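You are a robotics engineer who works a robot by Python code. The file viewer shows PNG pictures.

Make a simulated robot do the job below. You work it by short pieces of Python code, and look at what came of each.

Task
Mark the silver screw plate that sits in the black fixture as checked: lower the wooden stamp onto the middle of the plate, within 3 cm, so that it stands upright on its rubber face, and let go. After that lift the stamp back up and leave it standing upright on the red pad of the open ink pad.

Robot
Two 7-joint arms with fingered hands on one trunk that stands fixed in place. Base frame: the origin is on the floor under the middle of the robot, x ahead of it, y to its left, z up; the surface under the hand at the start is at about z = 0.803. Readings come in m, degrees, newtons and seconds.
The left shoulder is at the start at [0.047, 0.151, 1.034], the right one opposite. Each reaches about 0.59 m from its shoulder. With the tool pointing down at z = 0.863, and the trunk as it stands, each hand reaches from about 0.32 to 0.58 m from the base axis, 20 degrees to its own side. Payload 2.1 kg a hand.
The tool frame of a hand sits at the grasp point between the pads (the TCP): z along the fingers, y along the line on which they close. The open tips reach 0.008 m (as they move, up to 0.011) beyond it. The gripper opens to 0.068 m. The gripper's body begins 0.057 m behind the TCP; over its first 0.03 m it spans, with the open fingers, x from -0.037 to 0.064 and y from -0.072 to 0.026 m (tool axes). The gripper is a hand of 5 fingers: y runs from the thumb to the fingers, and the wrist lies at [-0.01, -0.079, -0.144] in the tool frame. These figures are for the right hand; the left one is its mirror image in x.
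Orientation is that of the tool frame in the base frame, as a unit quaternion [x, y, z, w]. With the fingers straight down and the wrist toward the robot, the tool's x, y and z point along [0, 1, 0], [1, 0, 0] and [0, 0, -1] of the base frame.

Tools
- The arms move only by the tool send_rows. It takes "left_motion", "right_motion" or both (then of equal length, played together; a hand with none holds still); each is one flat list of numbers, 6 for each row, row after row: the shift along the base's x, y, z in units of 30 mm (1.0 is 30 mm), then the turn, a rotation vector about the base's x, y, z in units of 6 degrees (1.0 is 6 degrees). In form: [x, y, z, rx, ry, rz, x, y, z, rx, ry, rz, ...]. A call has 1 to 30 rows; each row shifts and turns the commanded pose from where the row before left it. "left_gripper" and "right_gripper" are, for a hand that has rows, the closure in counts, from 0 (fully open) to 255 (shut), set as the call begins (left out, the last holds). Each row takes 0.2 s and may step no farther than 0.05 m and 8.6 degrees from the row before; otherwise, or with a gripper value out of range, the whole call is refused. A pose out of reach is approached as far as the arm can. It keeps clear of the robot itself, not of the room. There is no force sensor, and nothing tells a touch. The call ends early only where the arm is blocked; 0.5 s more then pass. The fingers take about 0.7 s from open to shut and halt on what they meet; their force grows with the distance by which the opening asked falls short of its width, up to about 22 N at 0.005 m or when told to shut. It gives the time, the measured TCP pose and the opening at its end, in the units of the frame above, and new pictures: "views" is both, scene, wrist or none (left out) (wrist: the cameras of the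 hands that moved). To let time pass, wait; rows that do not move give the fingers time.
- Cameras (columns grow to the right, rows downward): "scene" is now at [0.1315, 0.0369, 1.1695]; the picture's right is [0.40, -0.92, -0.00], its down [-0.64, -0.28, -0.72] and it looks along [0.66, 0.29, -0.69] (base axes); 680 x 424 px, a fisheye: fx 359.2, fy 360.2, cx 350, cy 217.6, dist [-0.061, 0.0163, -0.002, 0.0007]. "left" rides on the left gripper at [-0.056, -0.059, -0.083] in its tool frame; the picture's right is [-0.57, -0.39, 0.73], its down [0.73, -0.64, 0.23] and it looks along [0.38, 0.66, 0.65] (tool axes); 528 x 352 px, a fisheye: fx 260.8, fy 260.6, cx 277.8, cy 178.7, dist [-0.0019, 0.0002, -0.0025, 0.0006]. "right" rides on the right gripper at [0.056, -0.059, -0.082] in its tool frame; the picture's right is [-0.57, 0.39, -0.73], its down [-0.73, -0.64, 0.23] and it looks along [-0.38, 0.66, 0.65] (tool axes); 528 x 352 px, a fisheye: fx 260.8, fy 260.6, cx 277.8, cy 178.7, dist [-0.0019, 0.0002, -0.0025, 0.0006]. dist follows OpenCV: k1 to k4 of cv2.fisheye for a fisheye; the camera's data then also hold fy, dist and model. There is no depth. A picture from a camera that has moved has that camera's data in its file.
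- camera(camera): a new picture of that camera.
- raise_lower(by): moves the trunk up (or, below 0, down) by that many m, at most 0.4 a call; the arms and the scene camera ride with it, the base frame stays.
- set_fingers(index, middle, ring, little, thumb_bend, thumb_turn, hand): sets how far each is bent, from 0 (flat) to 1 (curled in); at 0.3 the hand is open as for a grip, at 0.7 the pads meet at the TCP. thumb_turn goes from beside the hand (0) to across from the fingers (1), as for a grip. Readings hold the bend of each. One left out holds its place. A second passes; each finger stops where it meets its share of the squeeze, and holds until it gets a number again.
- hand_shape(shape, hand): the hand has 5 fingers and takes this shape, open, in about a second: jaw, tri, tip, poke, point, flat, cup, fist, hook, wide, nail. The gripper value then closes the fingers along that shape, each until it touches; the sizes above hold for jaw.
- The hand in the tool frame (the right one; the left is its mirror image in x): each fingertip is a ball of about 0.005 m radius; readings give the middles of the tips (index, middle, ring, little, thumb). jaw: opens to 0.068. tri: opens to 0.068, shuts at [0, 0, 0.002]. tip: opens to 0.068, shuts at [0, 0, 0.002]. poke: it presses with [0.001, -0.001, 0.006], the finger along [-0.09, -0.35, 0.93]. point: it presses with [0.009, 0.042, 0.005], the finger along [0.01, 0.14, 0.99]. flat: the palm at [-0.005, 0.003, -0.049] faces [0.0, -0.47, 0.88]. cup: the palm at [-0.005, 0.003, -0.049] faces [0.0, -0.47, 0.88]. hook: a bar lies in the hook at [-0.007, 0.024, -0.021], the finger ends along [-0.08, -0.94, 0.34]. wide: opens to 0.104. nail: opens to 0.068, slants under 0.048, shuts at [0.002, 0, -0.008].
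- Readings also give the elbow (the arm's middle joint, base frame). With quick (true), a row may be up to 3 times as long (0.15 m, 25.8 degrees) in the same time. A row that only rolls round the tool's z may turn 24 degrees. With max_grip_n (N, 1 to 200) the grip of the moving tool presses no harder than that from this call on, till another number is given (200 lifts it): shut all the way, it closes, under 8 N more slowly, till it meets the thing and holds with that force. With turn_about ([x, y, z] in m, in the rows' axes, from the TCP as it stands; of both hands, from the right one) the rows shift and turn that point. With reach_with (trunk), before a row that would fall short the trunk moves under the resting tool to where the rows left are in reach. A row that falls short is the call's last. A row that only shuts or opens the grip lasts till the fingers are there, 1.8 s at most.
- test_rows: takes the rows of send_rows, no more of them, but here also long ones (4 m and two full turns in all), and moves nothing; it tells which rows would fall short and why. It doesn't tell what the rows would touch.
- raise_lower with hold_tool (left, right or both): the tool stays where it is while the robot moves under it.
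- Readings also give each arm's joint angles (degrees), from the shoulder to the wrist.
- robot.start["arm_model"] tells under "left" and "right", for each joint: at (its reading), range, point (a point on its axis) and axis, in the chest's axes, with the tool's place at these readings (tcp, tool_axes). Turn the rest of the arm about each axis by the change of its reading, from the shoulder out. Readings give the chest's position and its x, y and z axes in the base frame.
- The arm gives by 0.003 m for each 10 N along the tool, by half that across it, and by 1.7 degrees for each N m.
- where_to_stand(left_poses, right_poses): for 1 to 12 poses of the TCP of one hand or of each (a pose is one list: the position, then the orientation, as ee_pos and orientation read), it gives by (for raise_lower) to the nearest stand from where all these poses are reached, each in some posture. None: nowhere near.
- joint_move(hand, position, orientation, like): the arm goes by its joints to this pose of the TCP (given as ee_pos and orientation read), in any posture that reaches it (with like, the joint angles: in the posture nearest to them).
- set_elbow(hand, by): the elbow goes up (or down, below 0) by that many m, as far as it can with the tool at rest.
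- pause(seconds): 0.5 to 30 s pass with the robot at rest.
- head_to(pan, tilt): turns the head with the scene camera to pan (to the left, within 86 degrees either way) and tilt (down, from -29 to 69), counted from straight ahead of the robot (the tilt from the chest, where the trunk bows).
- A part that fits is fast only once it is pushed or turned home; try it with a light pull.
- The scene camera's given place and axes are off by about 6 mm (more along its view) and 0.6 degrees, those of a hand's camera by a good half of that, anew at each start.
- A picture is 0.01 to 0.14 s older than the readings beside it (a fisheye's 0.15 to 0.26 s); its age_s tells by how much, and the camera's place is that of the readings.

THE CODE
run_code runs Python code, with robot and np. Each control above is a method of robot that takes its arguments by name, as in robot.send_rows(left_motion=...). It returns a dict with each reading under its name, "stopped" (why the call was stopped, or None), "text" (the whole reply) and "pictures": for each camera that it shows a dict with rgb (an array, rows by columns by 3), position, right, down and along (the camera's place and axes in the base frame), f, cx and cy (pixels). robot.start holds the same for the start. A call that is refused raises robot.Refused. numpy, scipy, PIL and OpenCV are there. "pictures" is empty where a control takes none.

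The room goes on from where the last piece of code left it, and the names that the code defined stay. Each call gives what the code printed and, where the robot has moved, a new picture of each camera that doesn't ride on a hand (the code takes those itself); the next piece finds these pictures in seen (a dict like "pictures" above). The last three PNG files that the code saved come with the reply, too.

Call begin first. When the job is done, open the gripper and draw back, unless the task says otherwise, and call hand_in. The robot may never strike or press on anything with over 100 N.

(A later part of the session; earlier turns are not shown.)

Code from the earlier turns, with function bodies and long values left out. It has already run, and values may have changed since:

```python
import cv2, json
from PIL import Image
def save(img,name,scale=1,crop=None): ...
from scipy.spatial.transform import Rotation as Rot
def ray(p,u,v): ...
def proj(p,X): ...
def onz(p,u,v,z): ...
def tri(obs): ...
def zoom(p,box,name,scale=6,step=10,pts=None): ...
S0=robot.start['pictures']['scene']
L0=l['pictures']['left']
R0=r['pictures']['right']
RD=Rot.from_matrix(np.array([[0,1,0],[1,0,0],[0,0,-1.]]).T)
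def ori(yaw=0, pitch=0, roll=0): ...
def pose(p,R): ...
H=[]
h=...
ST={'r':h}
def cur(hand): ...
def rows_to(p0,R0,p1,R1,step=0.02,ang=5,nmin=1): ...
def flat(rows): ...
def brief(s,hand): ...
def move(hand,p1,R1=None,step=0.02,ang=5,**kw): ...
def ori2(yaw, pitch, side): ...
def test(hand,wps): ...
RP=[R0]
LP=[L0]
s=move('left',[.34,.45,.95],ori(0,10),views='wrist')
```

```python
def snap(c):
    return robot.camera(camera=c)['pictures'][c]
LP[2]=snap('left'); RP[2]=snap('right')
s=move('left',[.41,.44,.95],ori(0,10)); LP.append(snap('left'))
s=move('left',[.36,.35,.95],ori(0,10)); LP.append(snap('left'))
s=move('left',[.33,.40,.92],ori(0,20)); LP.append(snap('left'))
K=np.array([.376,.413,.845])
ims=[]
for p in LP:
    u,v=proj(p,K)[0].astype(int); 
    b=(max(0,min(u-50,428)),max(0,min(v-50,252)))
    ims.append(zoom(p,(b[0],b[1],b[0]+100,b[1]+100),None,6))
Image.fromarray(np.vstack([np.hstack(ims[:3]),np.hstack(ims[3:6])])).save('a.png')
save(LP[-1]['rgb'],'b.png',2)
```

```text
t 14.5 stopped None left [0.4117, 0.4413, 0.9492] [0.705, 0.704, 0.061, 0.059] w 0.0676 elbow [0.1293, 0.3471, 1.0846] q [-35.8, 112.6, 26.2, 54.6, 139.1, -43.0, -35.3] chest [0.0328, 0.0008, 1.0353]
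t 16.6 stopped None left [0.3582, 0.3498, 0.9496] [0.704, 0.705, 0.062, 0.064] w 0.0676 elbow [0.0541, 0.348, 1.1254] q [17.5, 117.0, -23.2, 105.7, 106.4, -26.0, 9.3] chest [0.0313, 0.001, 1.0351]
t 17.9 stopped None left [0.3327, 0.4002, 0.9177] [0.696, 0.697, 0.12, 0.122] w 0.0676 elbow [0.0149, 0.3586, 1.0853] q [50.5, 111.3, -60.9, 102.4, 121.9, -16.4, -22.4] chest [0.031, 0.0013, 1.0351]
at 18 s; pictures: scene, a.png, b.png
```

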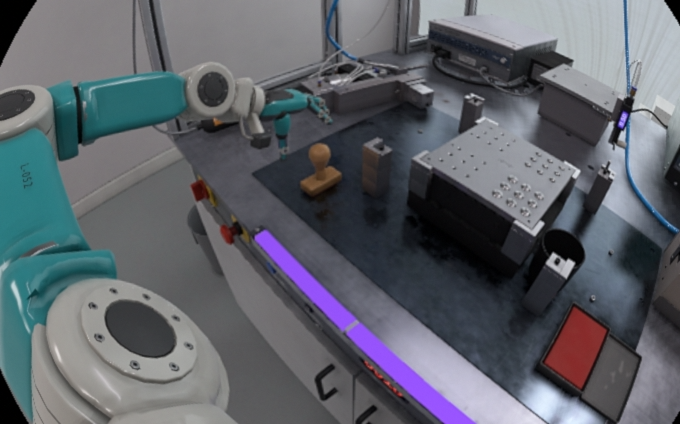

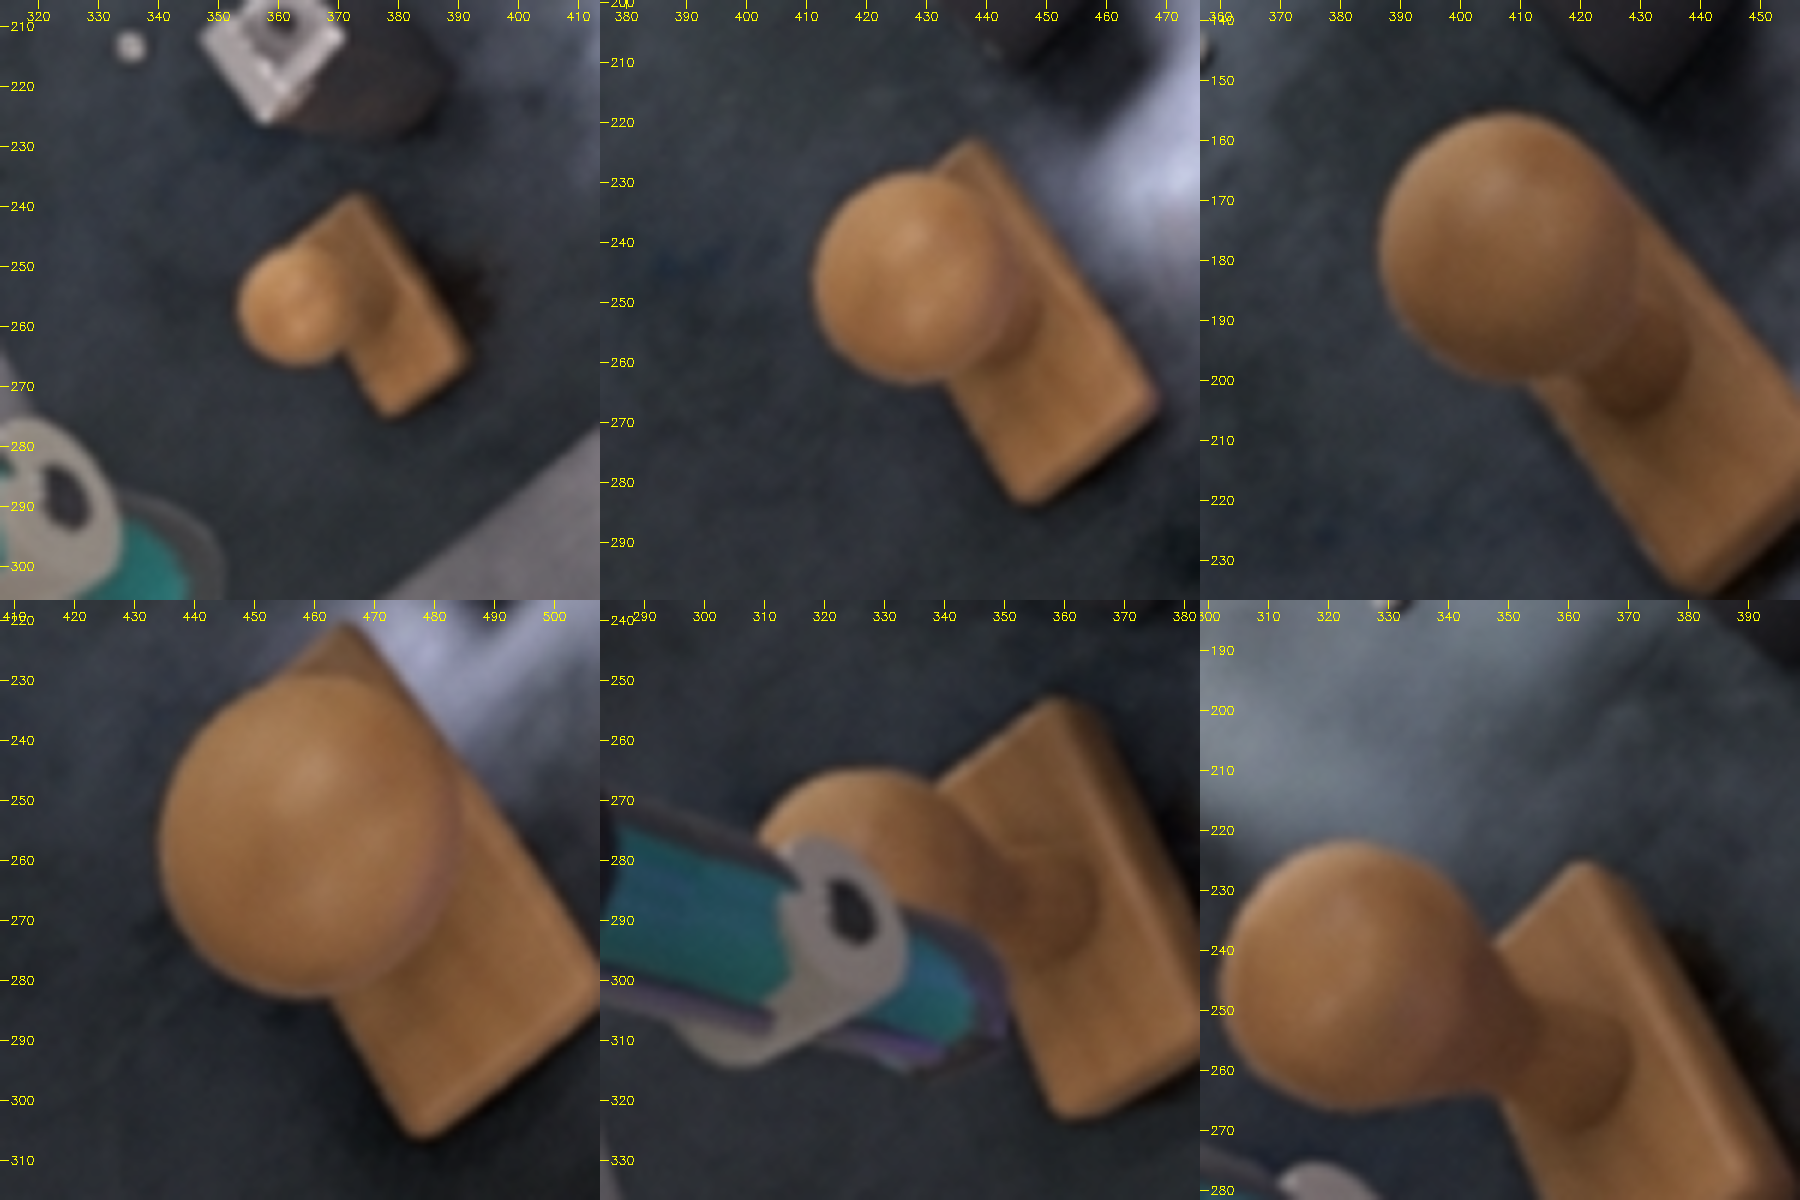

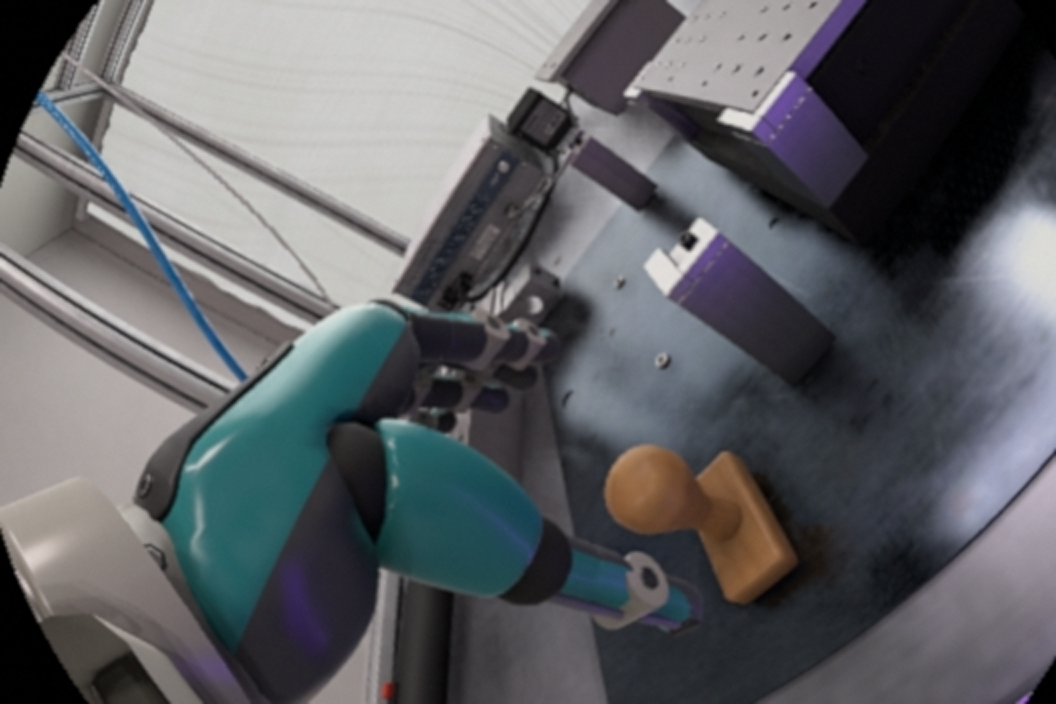

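```python
kn=[(362.5,256.5),(427.7,245.7),(408,177.5),(459,256),(328,283),(324,244)]
X,e=tri([(LP[i],*kn[i]) for i in range(4)]);print('first four',X,e)
for i in range(6): print(i,onz(LP[i],*kn[i],X[2]), LP[i]['position'],LP[i]['age_s'])
S1=snap('scene')
print('scene before',onz(H[2],329.5,160,X[2]),'after',onz(S1,319.5,154,X[2]))
a=zoom(H[2],(270,120,410,230),None,6);b=zoom(S1,(270,120,410,230),None,6)
Image.fromarray(np.hstack([a,b])).save('a.png')
print(s['text'])
```

```text
first four [0.375  0.4074 0.8592] [0.0028, 0.001, 0.0022, 0.0031]
0 [0.3746 0.4103 0.8592] [0.2478 0.2481 1.2427] 0.177
1 [0.374  0.4068 0.8592] [0.2882 0.3624 1.0925] 0.194
2 [0.3727 0.4061 0.8592] [0.2648 0.395  1.0213] 0.178
3 [0.3781 0.4067 0.8592] [0.3393 0.3869 1.0204] 0.2
4 [0.375  0.4065 0.8592] [0.286  0.2957 1.0192] 0.192
5 [0.3717 0.428  0.8592] [0.2486 0.3444 0.976 ] 0.198
scene before [0.3695 0.4004 0.8592] after [0.3678 0.4219 0.8592]
time: 17.9
left_ee_pos: [0.3327, 0.4002, 0.9177]
left_orientation: [0.696, 0.697, 0.12, 0.122]
left_gripper_width: 0.0676
left_shape: jaw
left_bend: [0.3, 0.3, 0.3, 0.3, 0.3, 0.97]
left_fingertips: [[-0.0045, 0.0376, 0.0017], [0.0065, 0.0393, 0.0033], [0.0177, 0.0395, 0.0002], [0.028, 0.037, -0.0135], [0.0003, -0.0396, 0.0008]]
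left_joint angles: [50.5, 111.3, -60.9, 102.4, 121.9, -16.4, -22.4]
left_elbow: [0.0149, 0.3586, 1.0853]
right_ee_pos: [0.3827, -0.1485, 1.1005]
right_orientation: [0.706, 0.708, 0.001, -0.001]
right_gripper_width: 0.0676
right_shape: jaw
right_bend: [0.3, 0.3, 0.3, 0.3, 0.3, 0.97]
right_fingertips: [[0.0043, 0.0372, 0.0017], [-0.0077, 0.0393, 0.0029], [-0.0177, 0.0386, -0.0008], [-0.0268, 0.0366, -0.0118], [0.0002, -0.0388, 0.0009]]
right_joint angles: [121.7, 43.5, -67.6, 92.1, 81.4, -103.6, 45.9]
right_elbow: [0.2049, -0.2853, 1.118]
left joints allow a turn about the tool's z of: [150.0, 0.0]
trunk travel left (down, up): [-0.275, 0.629]
chest position: [0.031, 0.0013, 1.0351]
chest axes: [[0.9922, -0.0002, -0.1247], [0.0, 1.0, -0.0013], [0.1247, 0.0012, 0.9922]]
head pan, tilt: [48.0, 45.1]
at 18 s; pictures: a.png
```

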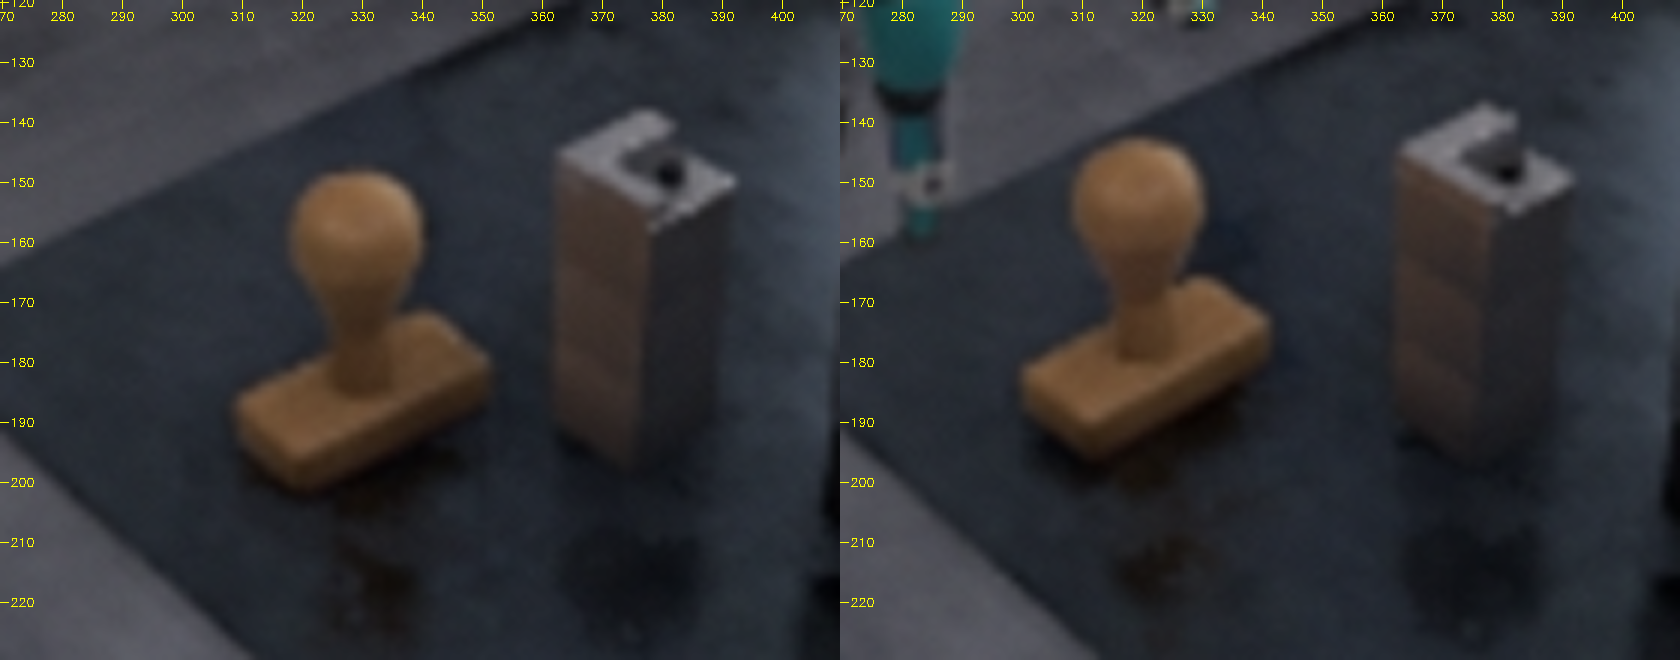

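```python
print(test('left',[([.36,.45,.94],ori(0,20))]))
s=move('left',[.35,.46,.935],ori(0,20),step=0.012); LP.append(snap('left'))
def tips(s,hand='left'):
    return np.array(s[hand+'_ee_pos'])+Rot.from_quat(s[hand+'_orientation']).apply(np.array(s[hand+'_fingertips']))
zoom(LP[-1],(200,110,500,350),'a.png',4,20,pts=tips(s))
s=move('left',[.38,.43,.93],ori(0,20),step=0.012); LP.append(snap('left'))
zoom(LP[-1],(200,110,500,350),'b.png',4,20,pts=tips(s))
```

```text
every row is in reach
left fingertips at the last pose, as now bent (base frame): [[0.394, 0.446, 0.953], [0.396, 0.457, 0.952], [0.395, 0.468, 0.955], [0.388, 0.478, 0.967], [0.322, 0.45, 0.927]]
t 19.5 stopped None left [0.3498, 0.4597, 0.9386] [0.696, 0.697, 0.123, 0.121] w 0.0676 elbow [0.0458, 0.3707, 1.0523] q [59.4, 99.5, -56.8, 76.3, 127.6, -36.4, -38.1] chest [0.0311, 0.0014, 1.0354]
t 20.6 stopped None left [0.3788, 0.43, 0.9292] [0.698, 0.694, 0.122, 0.126] w 0.0676 elbow [0.0595, 0.3716, 1.0417] q [56.8, 94.1, -51.9, 80.3, 113.6, -33.5, -24.6] chest [0.0313, 0.0011, 1.0354]
at 21 s; pictures: scene, a.png, b.png
```

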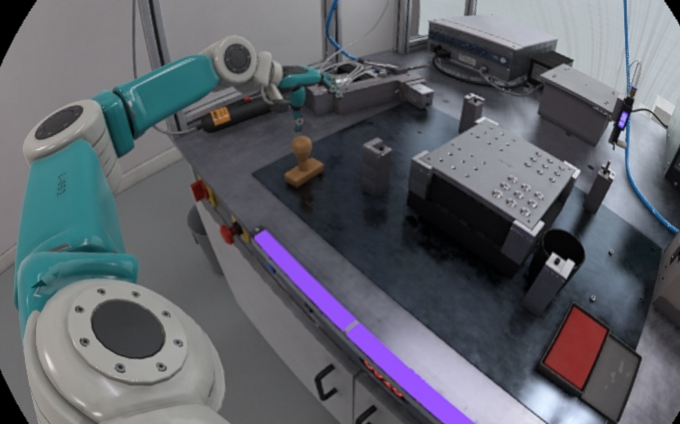

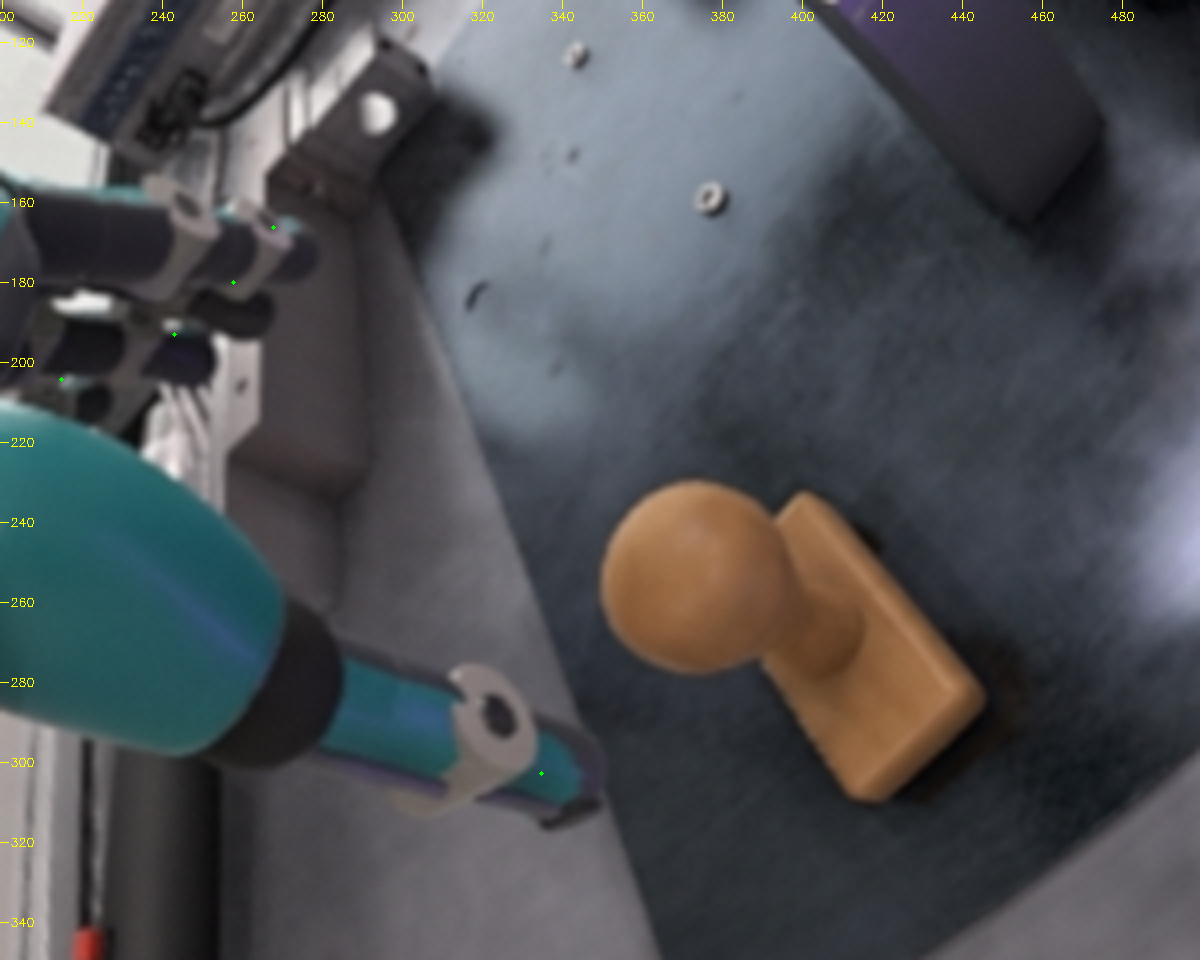

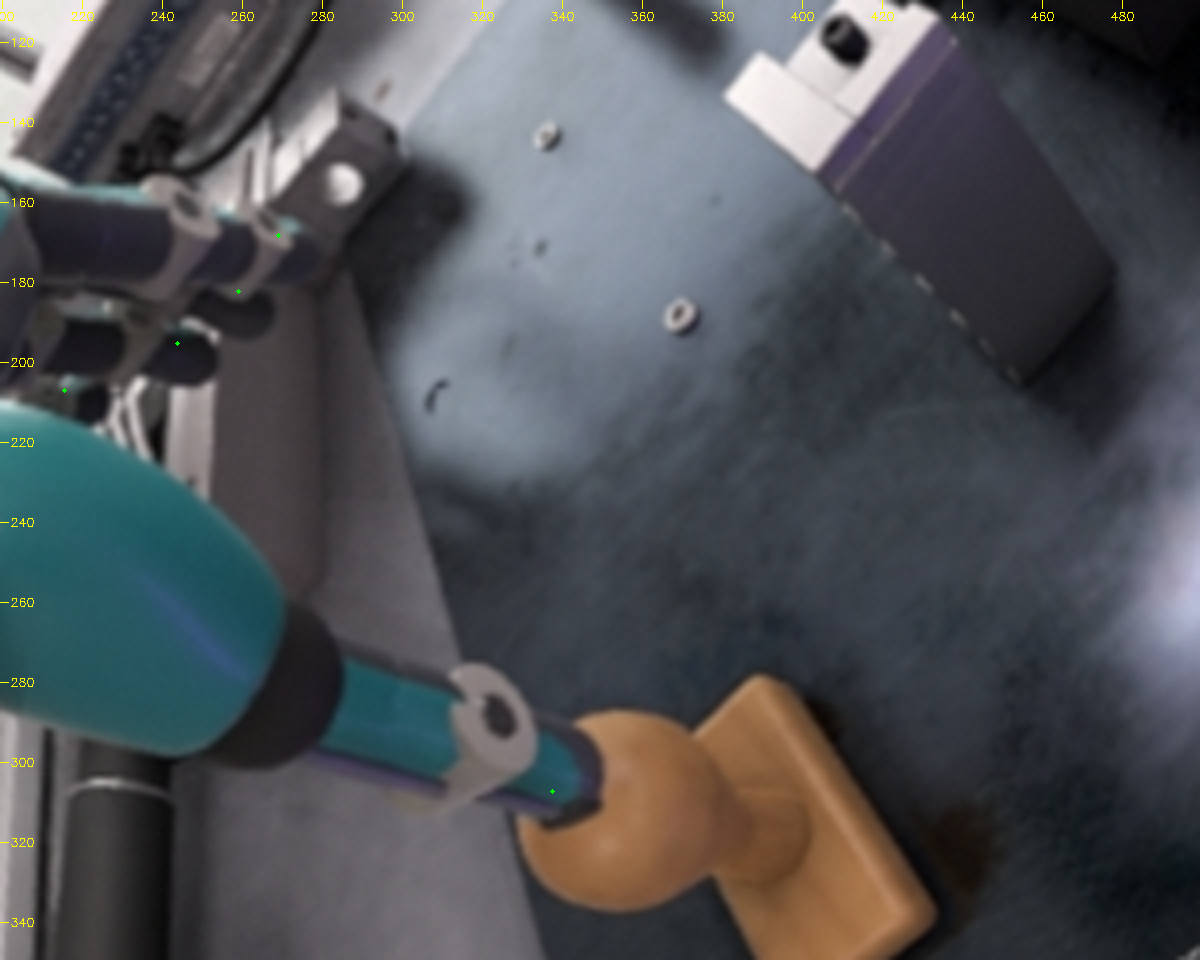

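```python
print(onz(LP[6],373.5,253.5,.8592),onz(LP[7],354.5,312,.8592))
ims=[]
for i in range(3):
    s=robot.pause(seconds=1.5); ST['r']=s
    p=snap('scene'); ims.append(zoom(p,(250,100,400,220),None,4))
LP.append(snap('left'))
Image.fromarray(np.hstack(ims)).save('a.png')
zoom(LP[-1],(200,110,500,350),'b.png',4,20,pts=tips(s))
brief(s,'left')
```

```text
[0.3685 0.4669 0.8592] [0.3671 0.4613 0.8592]
t 25.1 stopped None left [0.3786, 0.4302, 0.929] [0.698, 0.694, 0.122, 0.126] w 0.0676 elbow [0.0595, 0.3716, 1.0417] q [56.8, 94.1, -52.0, 80.2, 113.7, -33.4, -24.8] chest [0.0311, 0.0012, 1.0354]
at 25 s; pictures: scene, a.png, b.png
```

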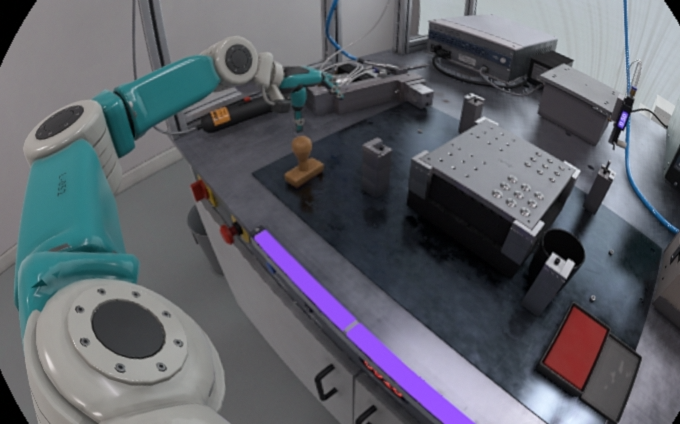

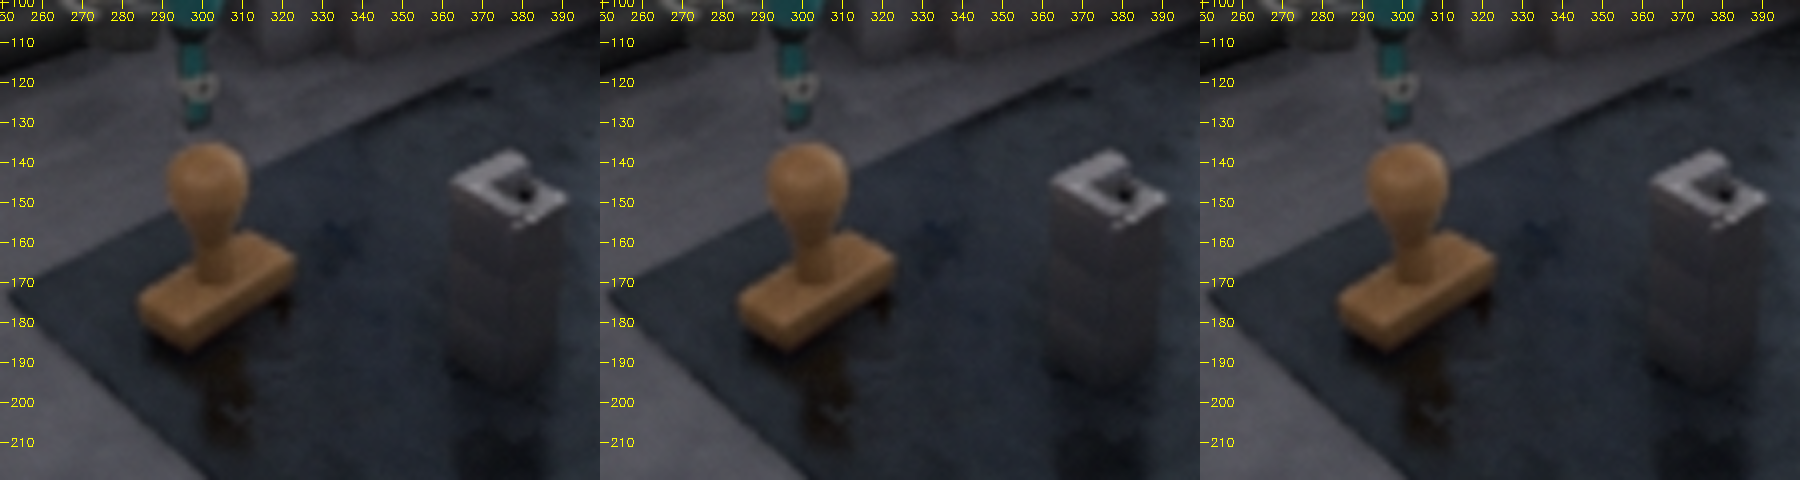

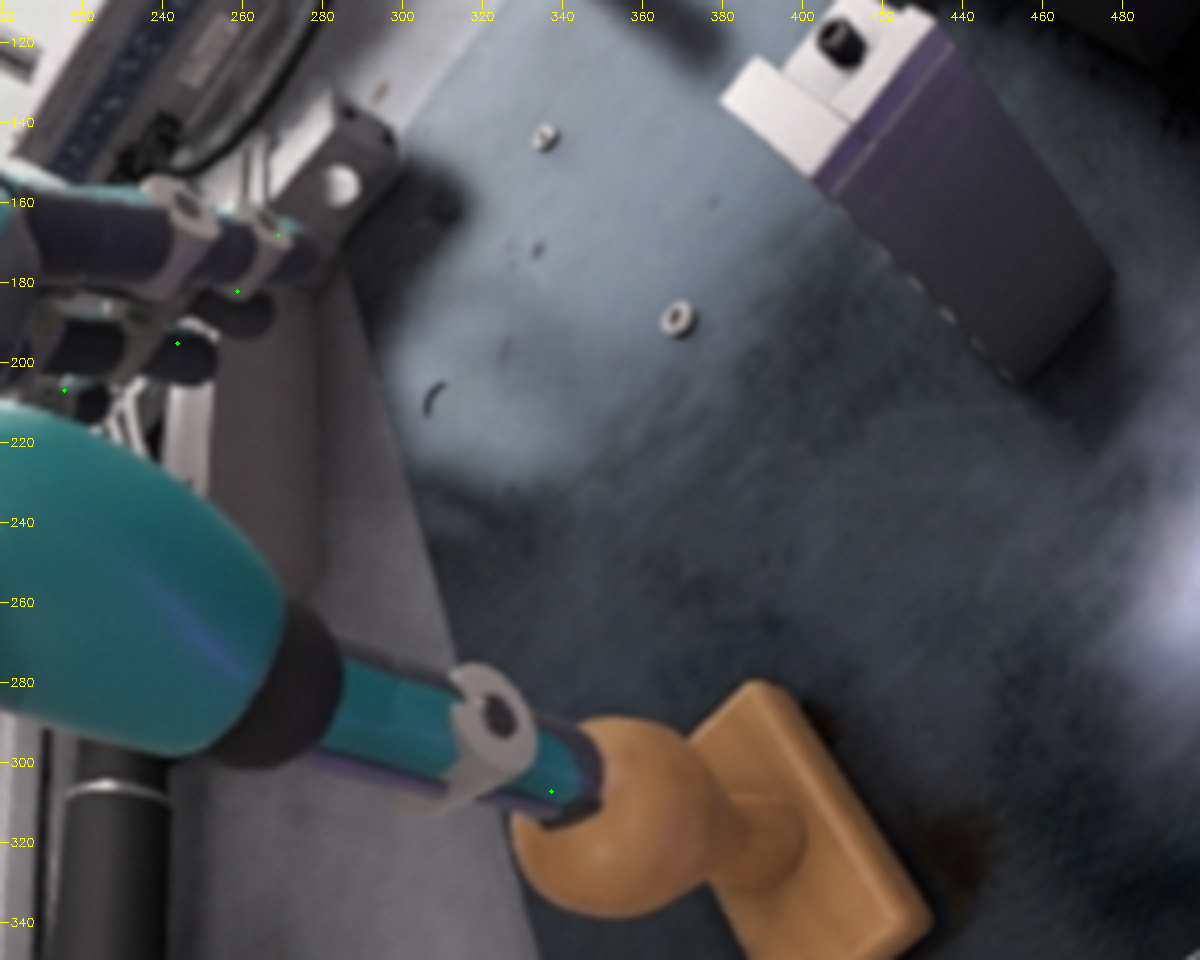

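```python
def look(c='left',t=0.6):
    s=robot.pause(seconds=t); ST['r']=s
    p=snap(c); 
    if c!='scene': p['tp'],p['tR']=cur(c)
    return p
V=[look()]
for a in [(0,20,0),(10,20,0),(20,20,0),(0,30,0),(30,10,-25)]:
    R=ori2(*a)
    W=[[.367,.462,.93],[.367,.462,.85],[.367,.462,.99],[.538,.209,.99],[.538,.209,.93],[.538,.209,.99],[.405,-.02,.99],[.405,-.02,.865]]
    print(a,test('left',[(w,R) for w in W]).split('\n')[0])
s=move('left',[.36,.50,.94],ori(0,20),step=0.012); V.append(look())
s=move('left',[.32,.45,.93],ori(0,20),step=0.012); V.append(look())
save(V[1]['rgb'],'a.png',2);save(V[2]['rgb'],'b.png',2)
```

```text
(0, 20, 0) every row is in reach
(10, 20, 0) every row is in reach
(20, 20, 0) every row is in reach
(0, 30, 0) left hand would fall short: row 2 (row 2: joint 3, 5 at its end (1 is at the shoulder); short by 0.021 m and 0.0 degrees; another posture of the arm reaches the last pose; with reach_with the robot looks for a place from which the rows are in reach)
(30, 10, -25) every row is in reach
t 28.4 stopped None left [0.3594, 0.4999, 0.9398] [0.696, 0.696, 0.125, 0.121] w 0.0676 elbow [0.0866, 0.3667, 1.0286] q [63.4, 85.6, -45.4, 50.4, 120.0, -52.6, -48.3] chest [0.0312, 0.0014, 1.0354]
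t 31.3 stopped None left [0.3179, 0.4517, 0.9289] [0.696, 0.698, 0.121, 0.121] w 0.0676 elbow [0.0148, 0.367, 1.076] q [56.6, 109.1, -63.9, 86.7, 141.4, -28.6, -46.3] chest [0.0308, 0.0012, 1.0354]
at 32 s; pictures: scene, a.png, b.png
```

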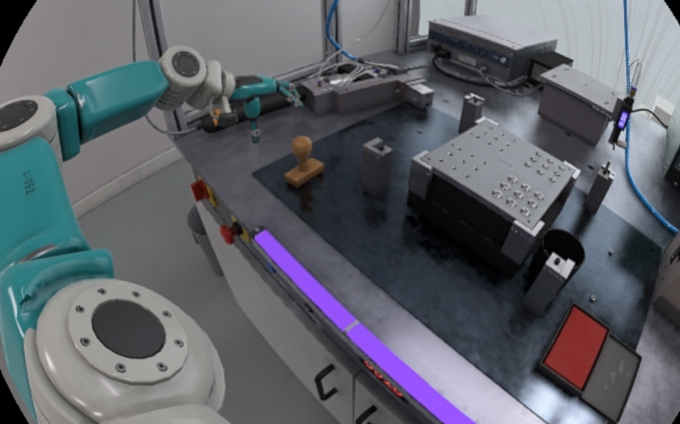

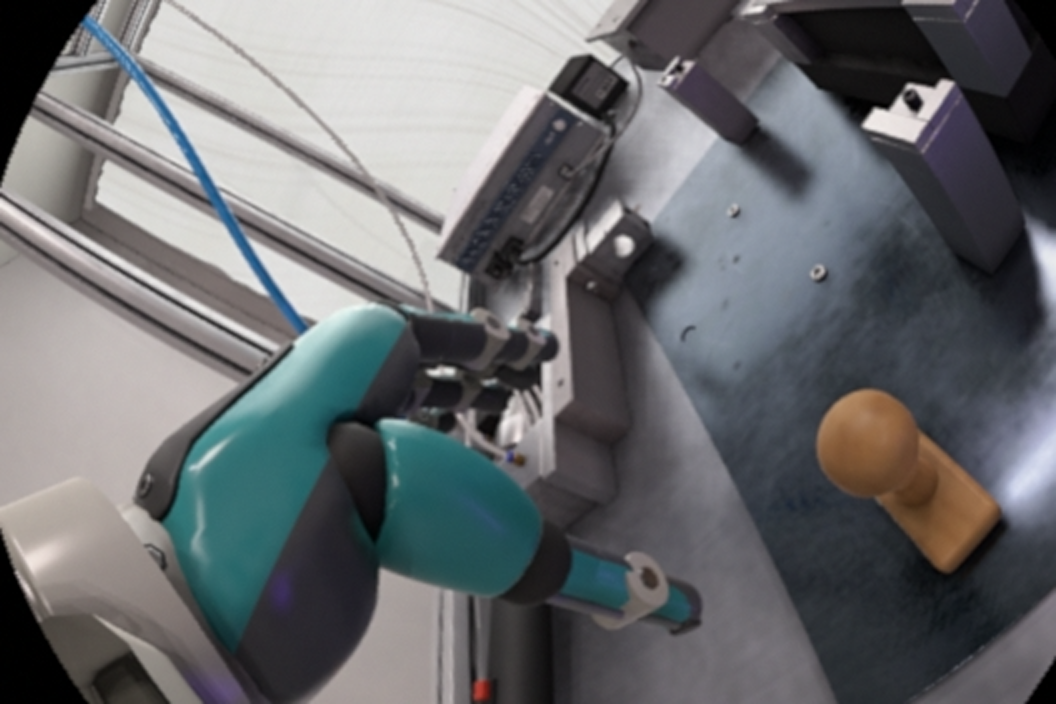

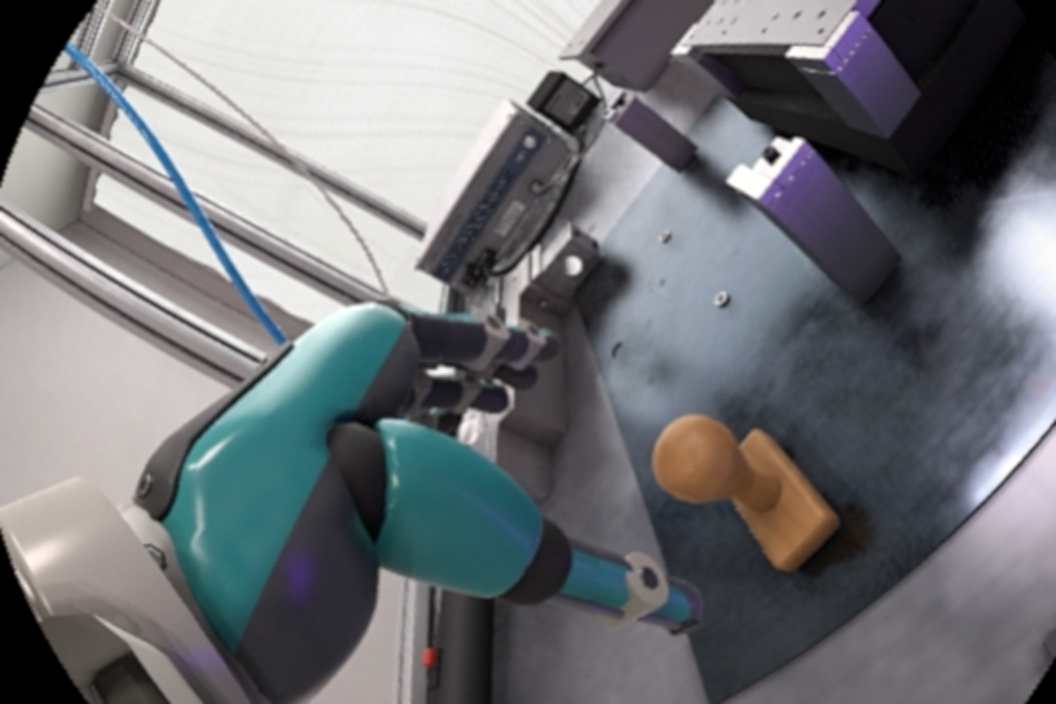

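```python
def knobfit(p,uv,rpx,a0,a1):
    # edge points on the arc a0..a1 (deg, image angle), fit cone
    img=p['rgb'].astype(float); f=cv2.GaussianBlur(img[...,0]-img[...,2],(0,0),0.6)
    from scipy.ndimage import map_coordinates as mc
    ds=[];pts=[]
    for a in np.radians(np.linspace(a0,a1,40)):
        rr=np.arange(rpx*.7,rpx*1.35,.1); u=uv[0]+rr*np.cos(a); v=uv[1]+rr*np.sin(a)
        g=mc(f,[v,u],order=3); i=np.argmin(np.gradient(g)); pts.append((u[i],v[i])); ds.append(ray(p,u[i],v[i])[1])
    ds=np.array(ds); keep=np.ones(len(ds),bool)
    for it in range(3):
        n=np.linalg.lstsq(ds[keep],np.ones(keep.sum()),rcond=None)[0]; res=ds@n-1; keep=np.abs(res)<2*res[keep].std()+1e-7
    ang=np.arccos(1/np.linalg.norm(n)); n/=np.linalg.norm(n)
    return proj(p,p['position']+n)[0],ang
ks=[knobfit(V[0],(353,313),25,20,150),knobfit(V[1],(434,221.5),26,80,330),knobfit(V[2],(348,229),22,80,320)]
print(ks)
X,e=tri([(V[i],*ks[i][0]) for i in range(3)]);print(X,e,[np.sin(ks[i][1])*np.linalg.norm(X-V[i]['position']) for i in range(3)])
print('with head',tri([(V[1],*ks[1][0]),(V[2],*ks[2][0]),(snap('scene'),301.3,145.3)]))
nut=[(LP[0],335.3,213.2),(LP[1],377.5,193),(LP[2],355,145.5),(LP[5],331,180),(V[0],368.5,189),(V[1],409,136),(V[2],360.7,149.2)]
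print('nut',tri(nut))
Image.fromarray(np.hstack([zoom(V[1],(400,185,510,295),None,7),zoom(V[2],(318,190,428,300),None,7)])).save('a.png')
```

```text
[(array([353.8512, 312.2883]), np.float64(0.1007702443606547)), (array([433.2658, 221.1223]), np.float64(0.09639581232048429)), (array([347.4977, 228.8656]), np.float64(0.082514483894013))]
[0.3679 0.463  0.8582] [0.0005, 0.0006, 0.0005] [np.float64(0.01714783074871543), np.float64(0.01621803341046016), np.float64(0.016157152044256513)]
with head (array([0.3656, 0.4627, 0.859 ]), [0.002, 0.0009, 0.0029])
nut (array([0.5016, 0.4277, 0.803 ]), [0.0012, 0.0007, 0.0024, 0.0012, 0.0008, 0.0017, 0.0002])
at 32 s; pictures: a.png
```

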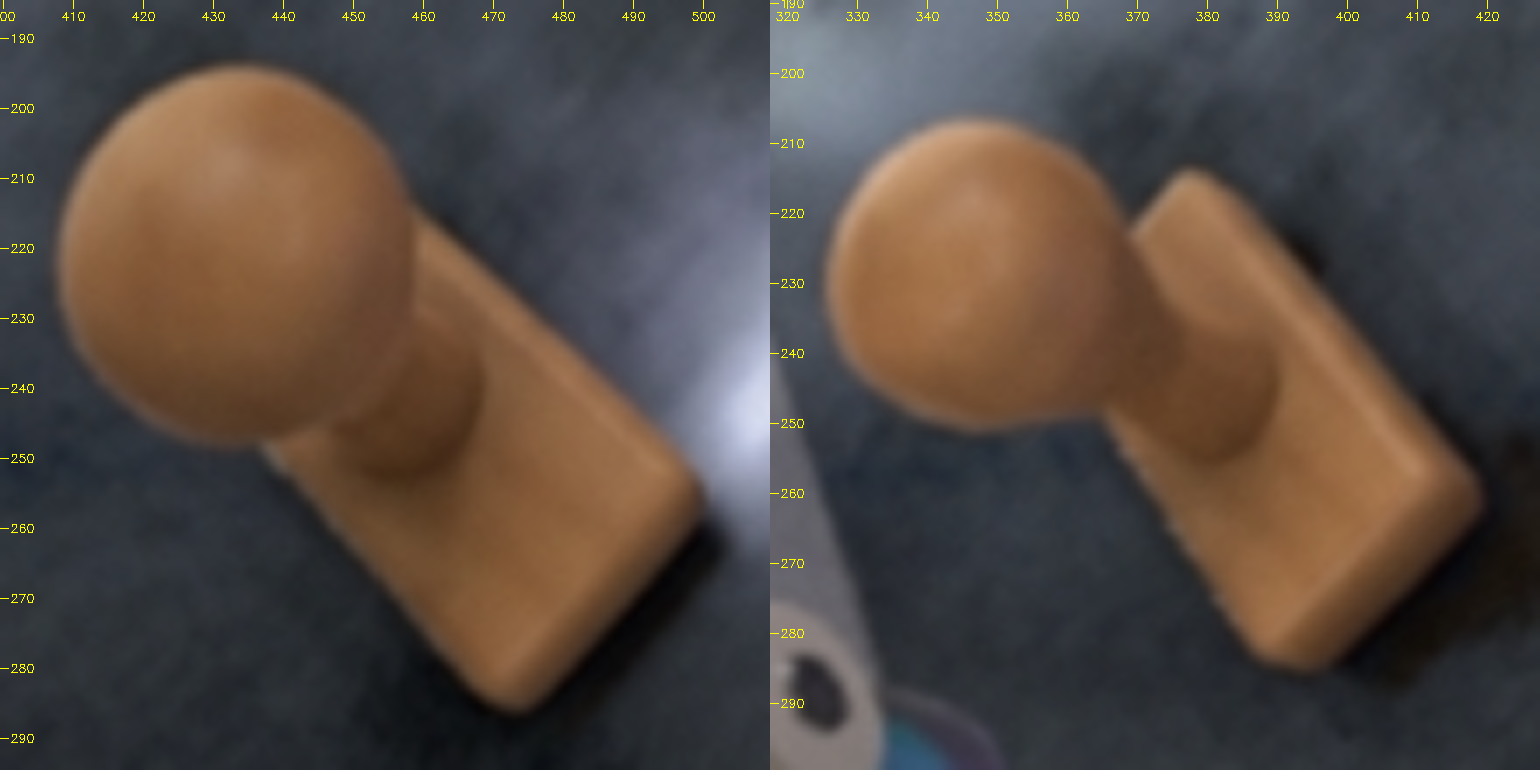

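```python
print('block corners',tri([(V[1],494,251),(V[2],410,256)]),tri([(V[1],470,282),(V[2],388,281)]))
print(onz(V[2],410,256,.814),onz(V[2],388,281,.814),onz(V[2],378,215,.814))
s=robot.hand_shape(shape='tri',hand='left'); print(s['left_fingertips'],s['left_gripper_width'])
s=robot.send_rows(left_motion=[0]*24,left_gripper=135); ST['r']=s
print(s['left_fingertips'],s['left_gripper_width'],s['left_bend'])
p=look(); zoom(p,(150,110,450,350),'a.png',4,20,pts=tips(ST['r']))
q=snap('scene'); zoom(q,(200,50,350,200),'b.png',6,10,pts=tips(ST['r']))
```

```text
block corners (array([0.3415, 0.4472, 0.8131]), [0.0002, 0.0002]) (array([0.3368, 0.4731, 0.8133]), [0.0001, 0.0001])
[0.3408 0.4471 0.814 ] [0.3363 0.4729 0.814 ] [0.3963 0.4521 0.814 ]
[[-0.0058, 0.0376, 0.0024], [0.0065, 0.0389, 0.0028], [0.0175, -0.0044, -0.0315], [0.0245, -0.0062, -0.0373], [0.0003, -0.0396, 0.0008]] 0.0643
[[-0.0047, 0.0204, 0.0028], [0.0058, 0.0206, 0.0018], [0.017, -0.0046, -0.0364], [0.0236, -0.0058, -0.0409], [0.0007, -0.0207, 0.0027]] 0.032 [0.51, 0.52, 0.96, 0.97, 0.51, 1.0]
at 35 s; pictures: scene, a.png, b.png
```

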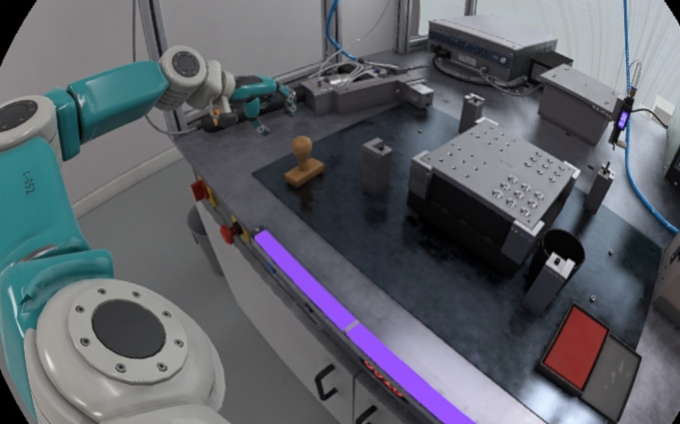

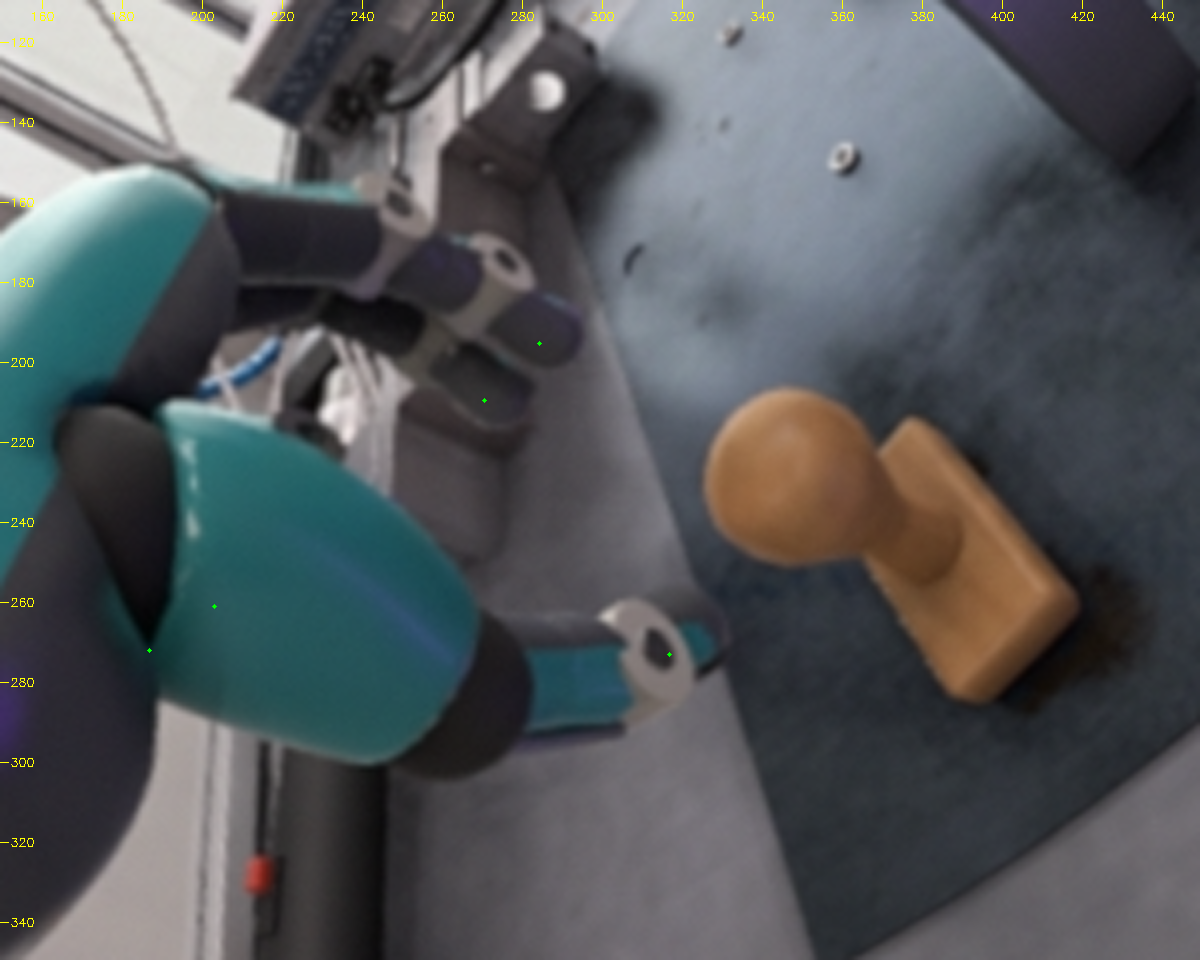

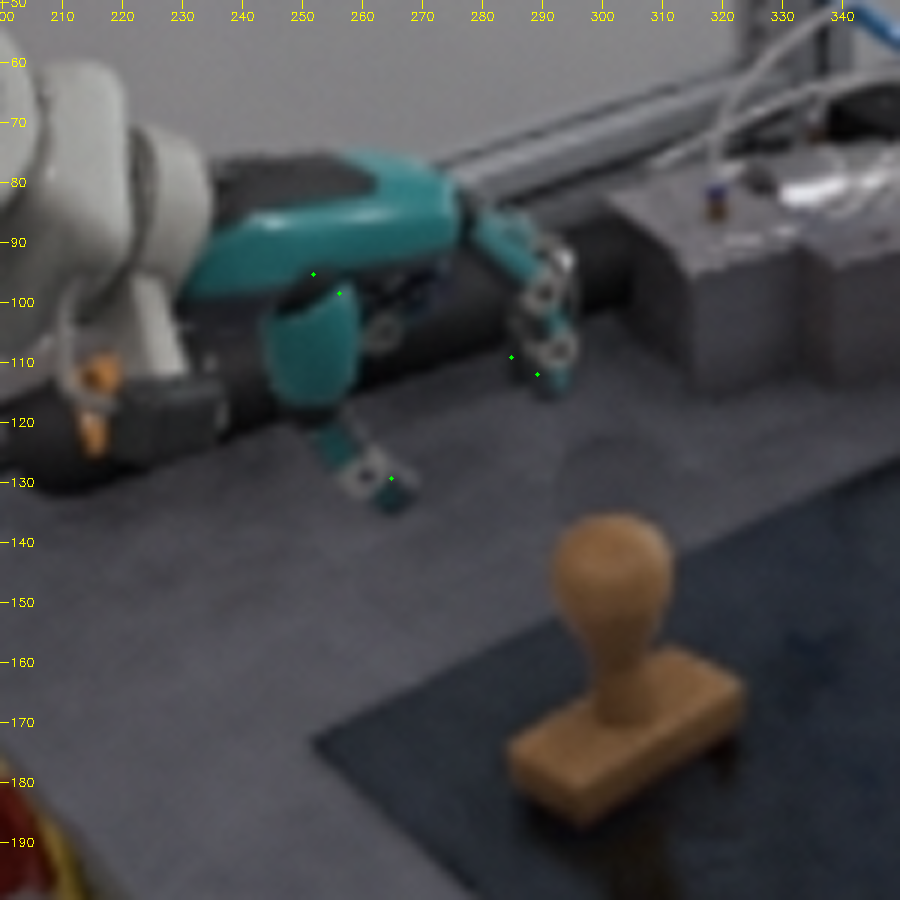

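```python
print('blue cup rim',tri([(S0,514,403),(RP[2],25.5,270)]), onz(S0,514,403,0.85))
RG=ori(5,20)
KN=np.array([0.3675,0.463,0.8582])
s=move('left',[KN[0]-0.008,KN[1],0.925],RG,step=0.012,left_gripper=0); look()
s=move('left',[KN[0]-0.008,KN[1],0.895],RG,step=0.008); p=look(); brief(ST['r'],'left')
V.append(p)
zoom(p,(200,130,460,350),'a.png',4,20,pts=np.vstack([tips(ST['r']),KN]))
q=snap('scene'); zoom(q,(220,60,370,210),'b.png',6,10,pts=np.vstack([tips(ST['r']),KN]))
```

```text
blue cup rim (array([ 0.2672, -0.0765,  0.8451]), [0.0015, 0.0015]) [ 0.2644 -0.076   0.85  ]
t 36.4 stopped None left [0.3638, 0.4629, 0.9263] [0.665, 0.726, 0.132, 0.118] w 0.0642 elbow [0.0505, 0.3708, 1.0529] q [45.7, 97.8, -46.9, 76.2, 123.3, -29.5, -30.6] chest [0.031, 0.0012, 1.0354]
t 38.2 stopped None left [0.3578, 0.4624, 0.896] [0.666, 0.726, 0.125, 0.118] w 0.0642 elbow [0.0547, 0.3705, 1.0503] q [46.4, 97.4, -55.1, 76.7, 132.5, -23.7, -39.0] chest [0.0311, 0.0013, 1.0354]
t 38.8 stopped None left [0.3578, 0.4623, 0.8963] [0.666, 0.726, 0.126, 0.118] w 0.0642 elbow [0.0547, 0.3705, 1.0503] q [46.3, 97.4, -55.1, 76.7, 132.4, -23.7, -38.9] chest [0.0311, 0.0013, 1.0354]
at 39 s; pictures: scene, a.png, b.png
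```

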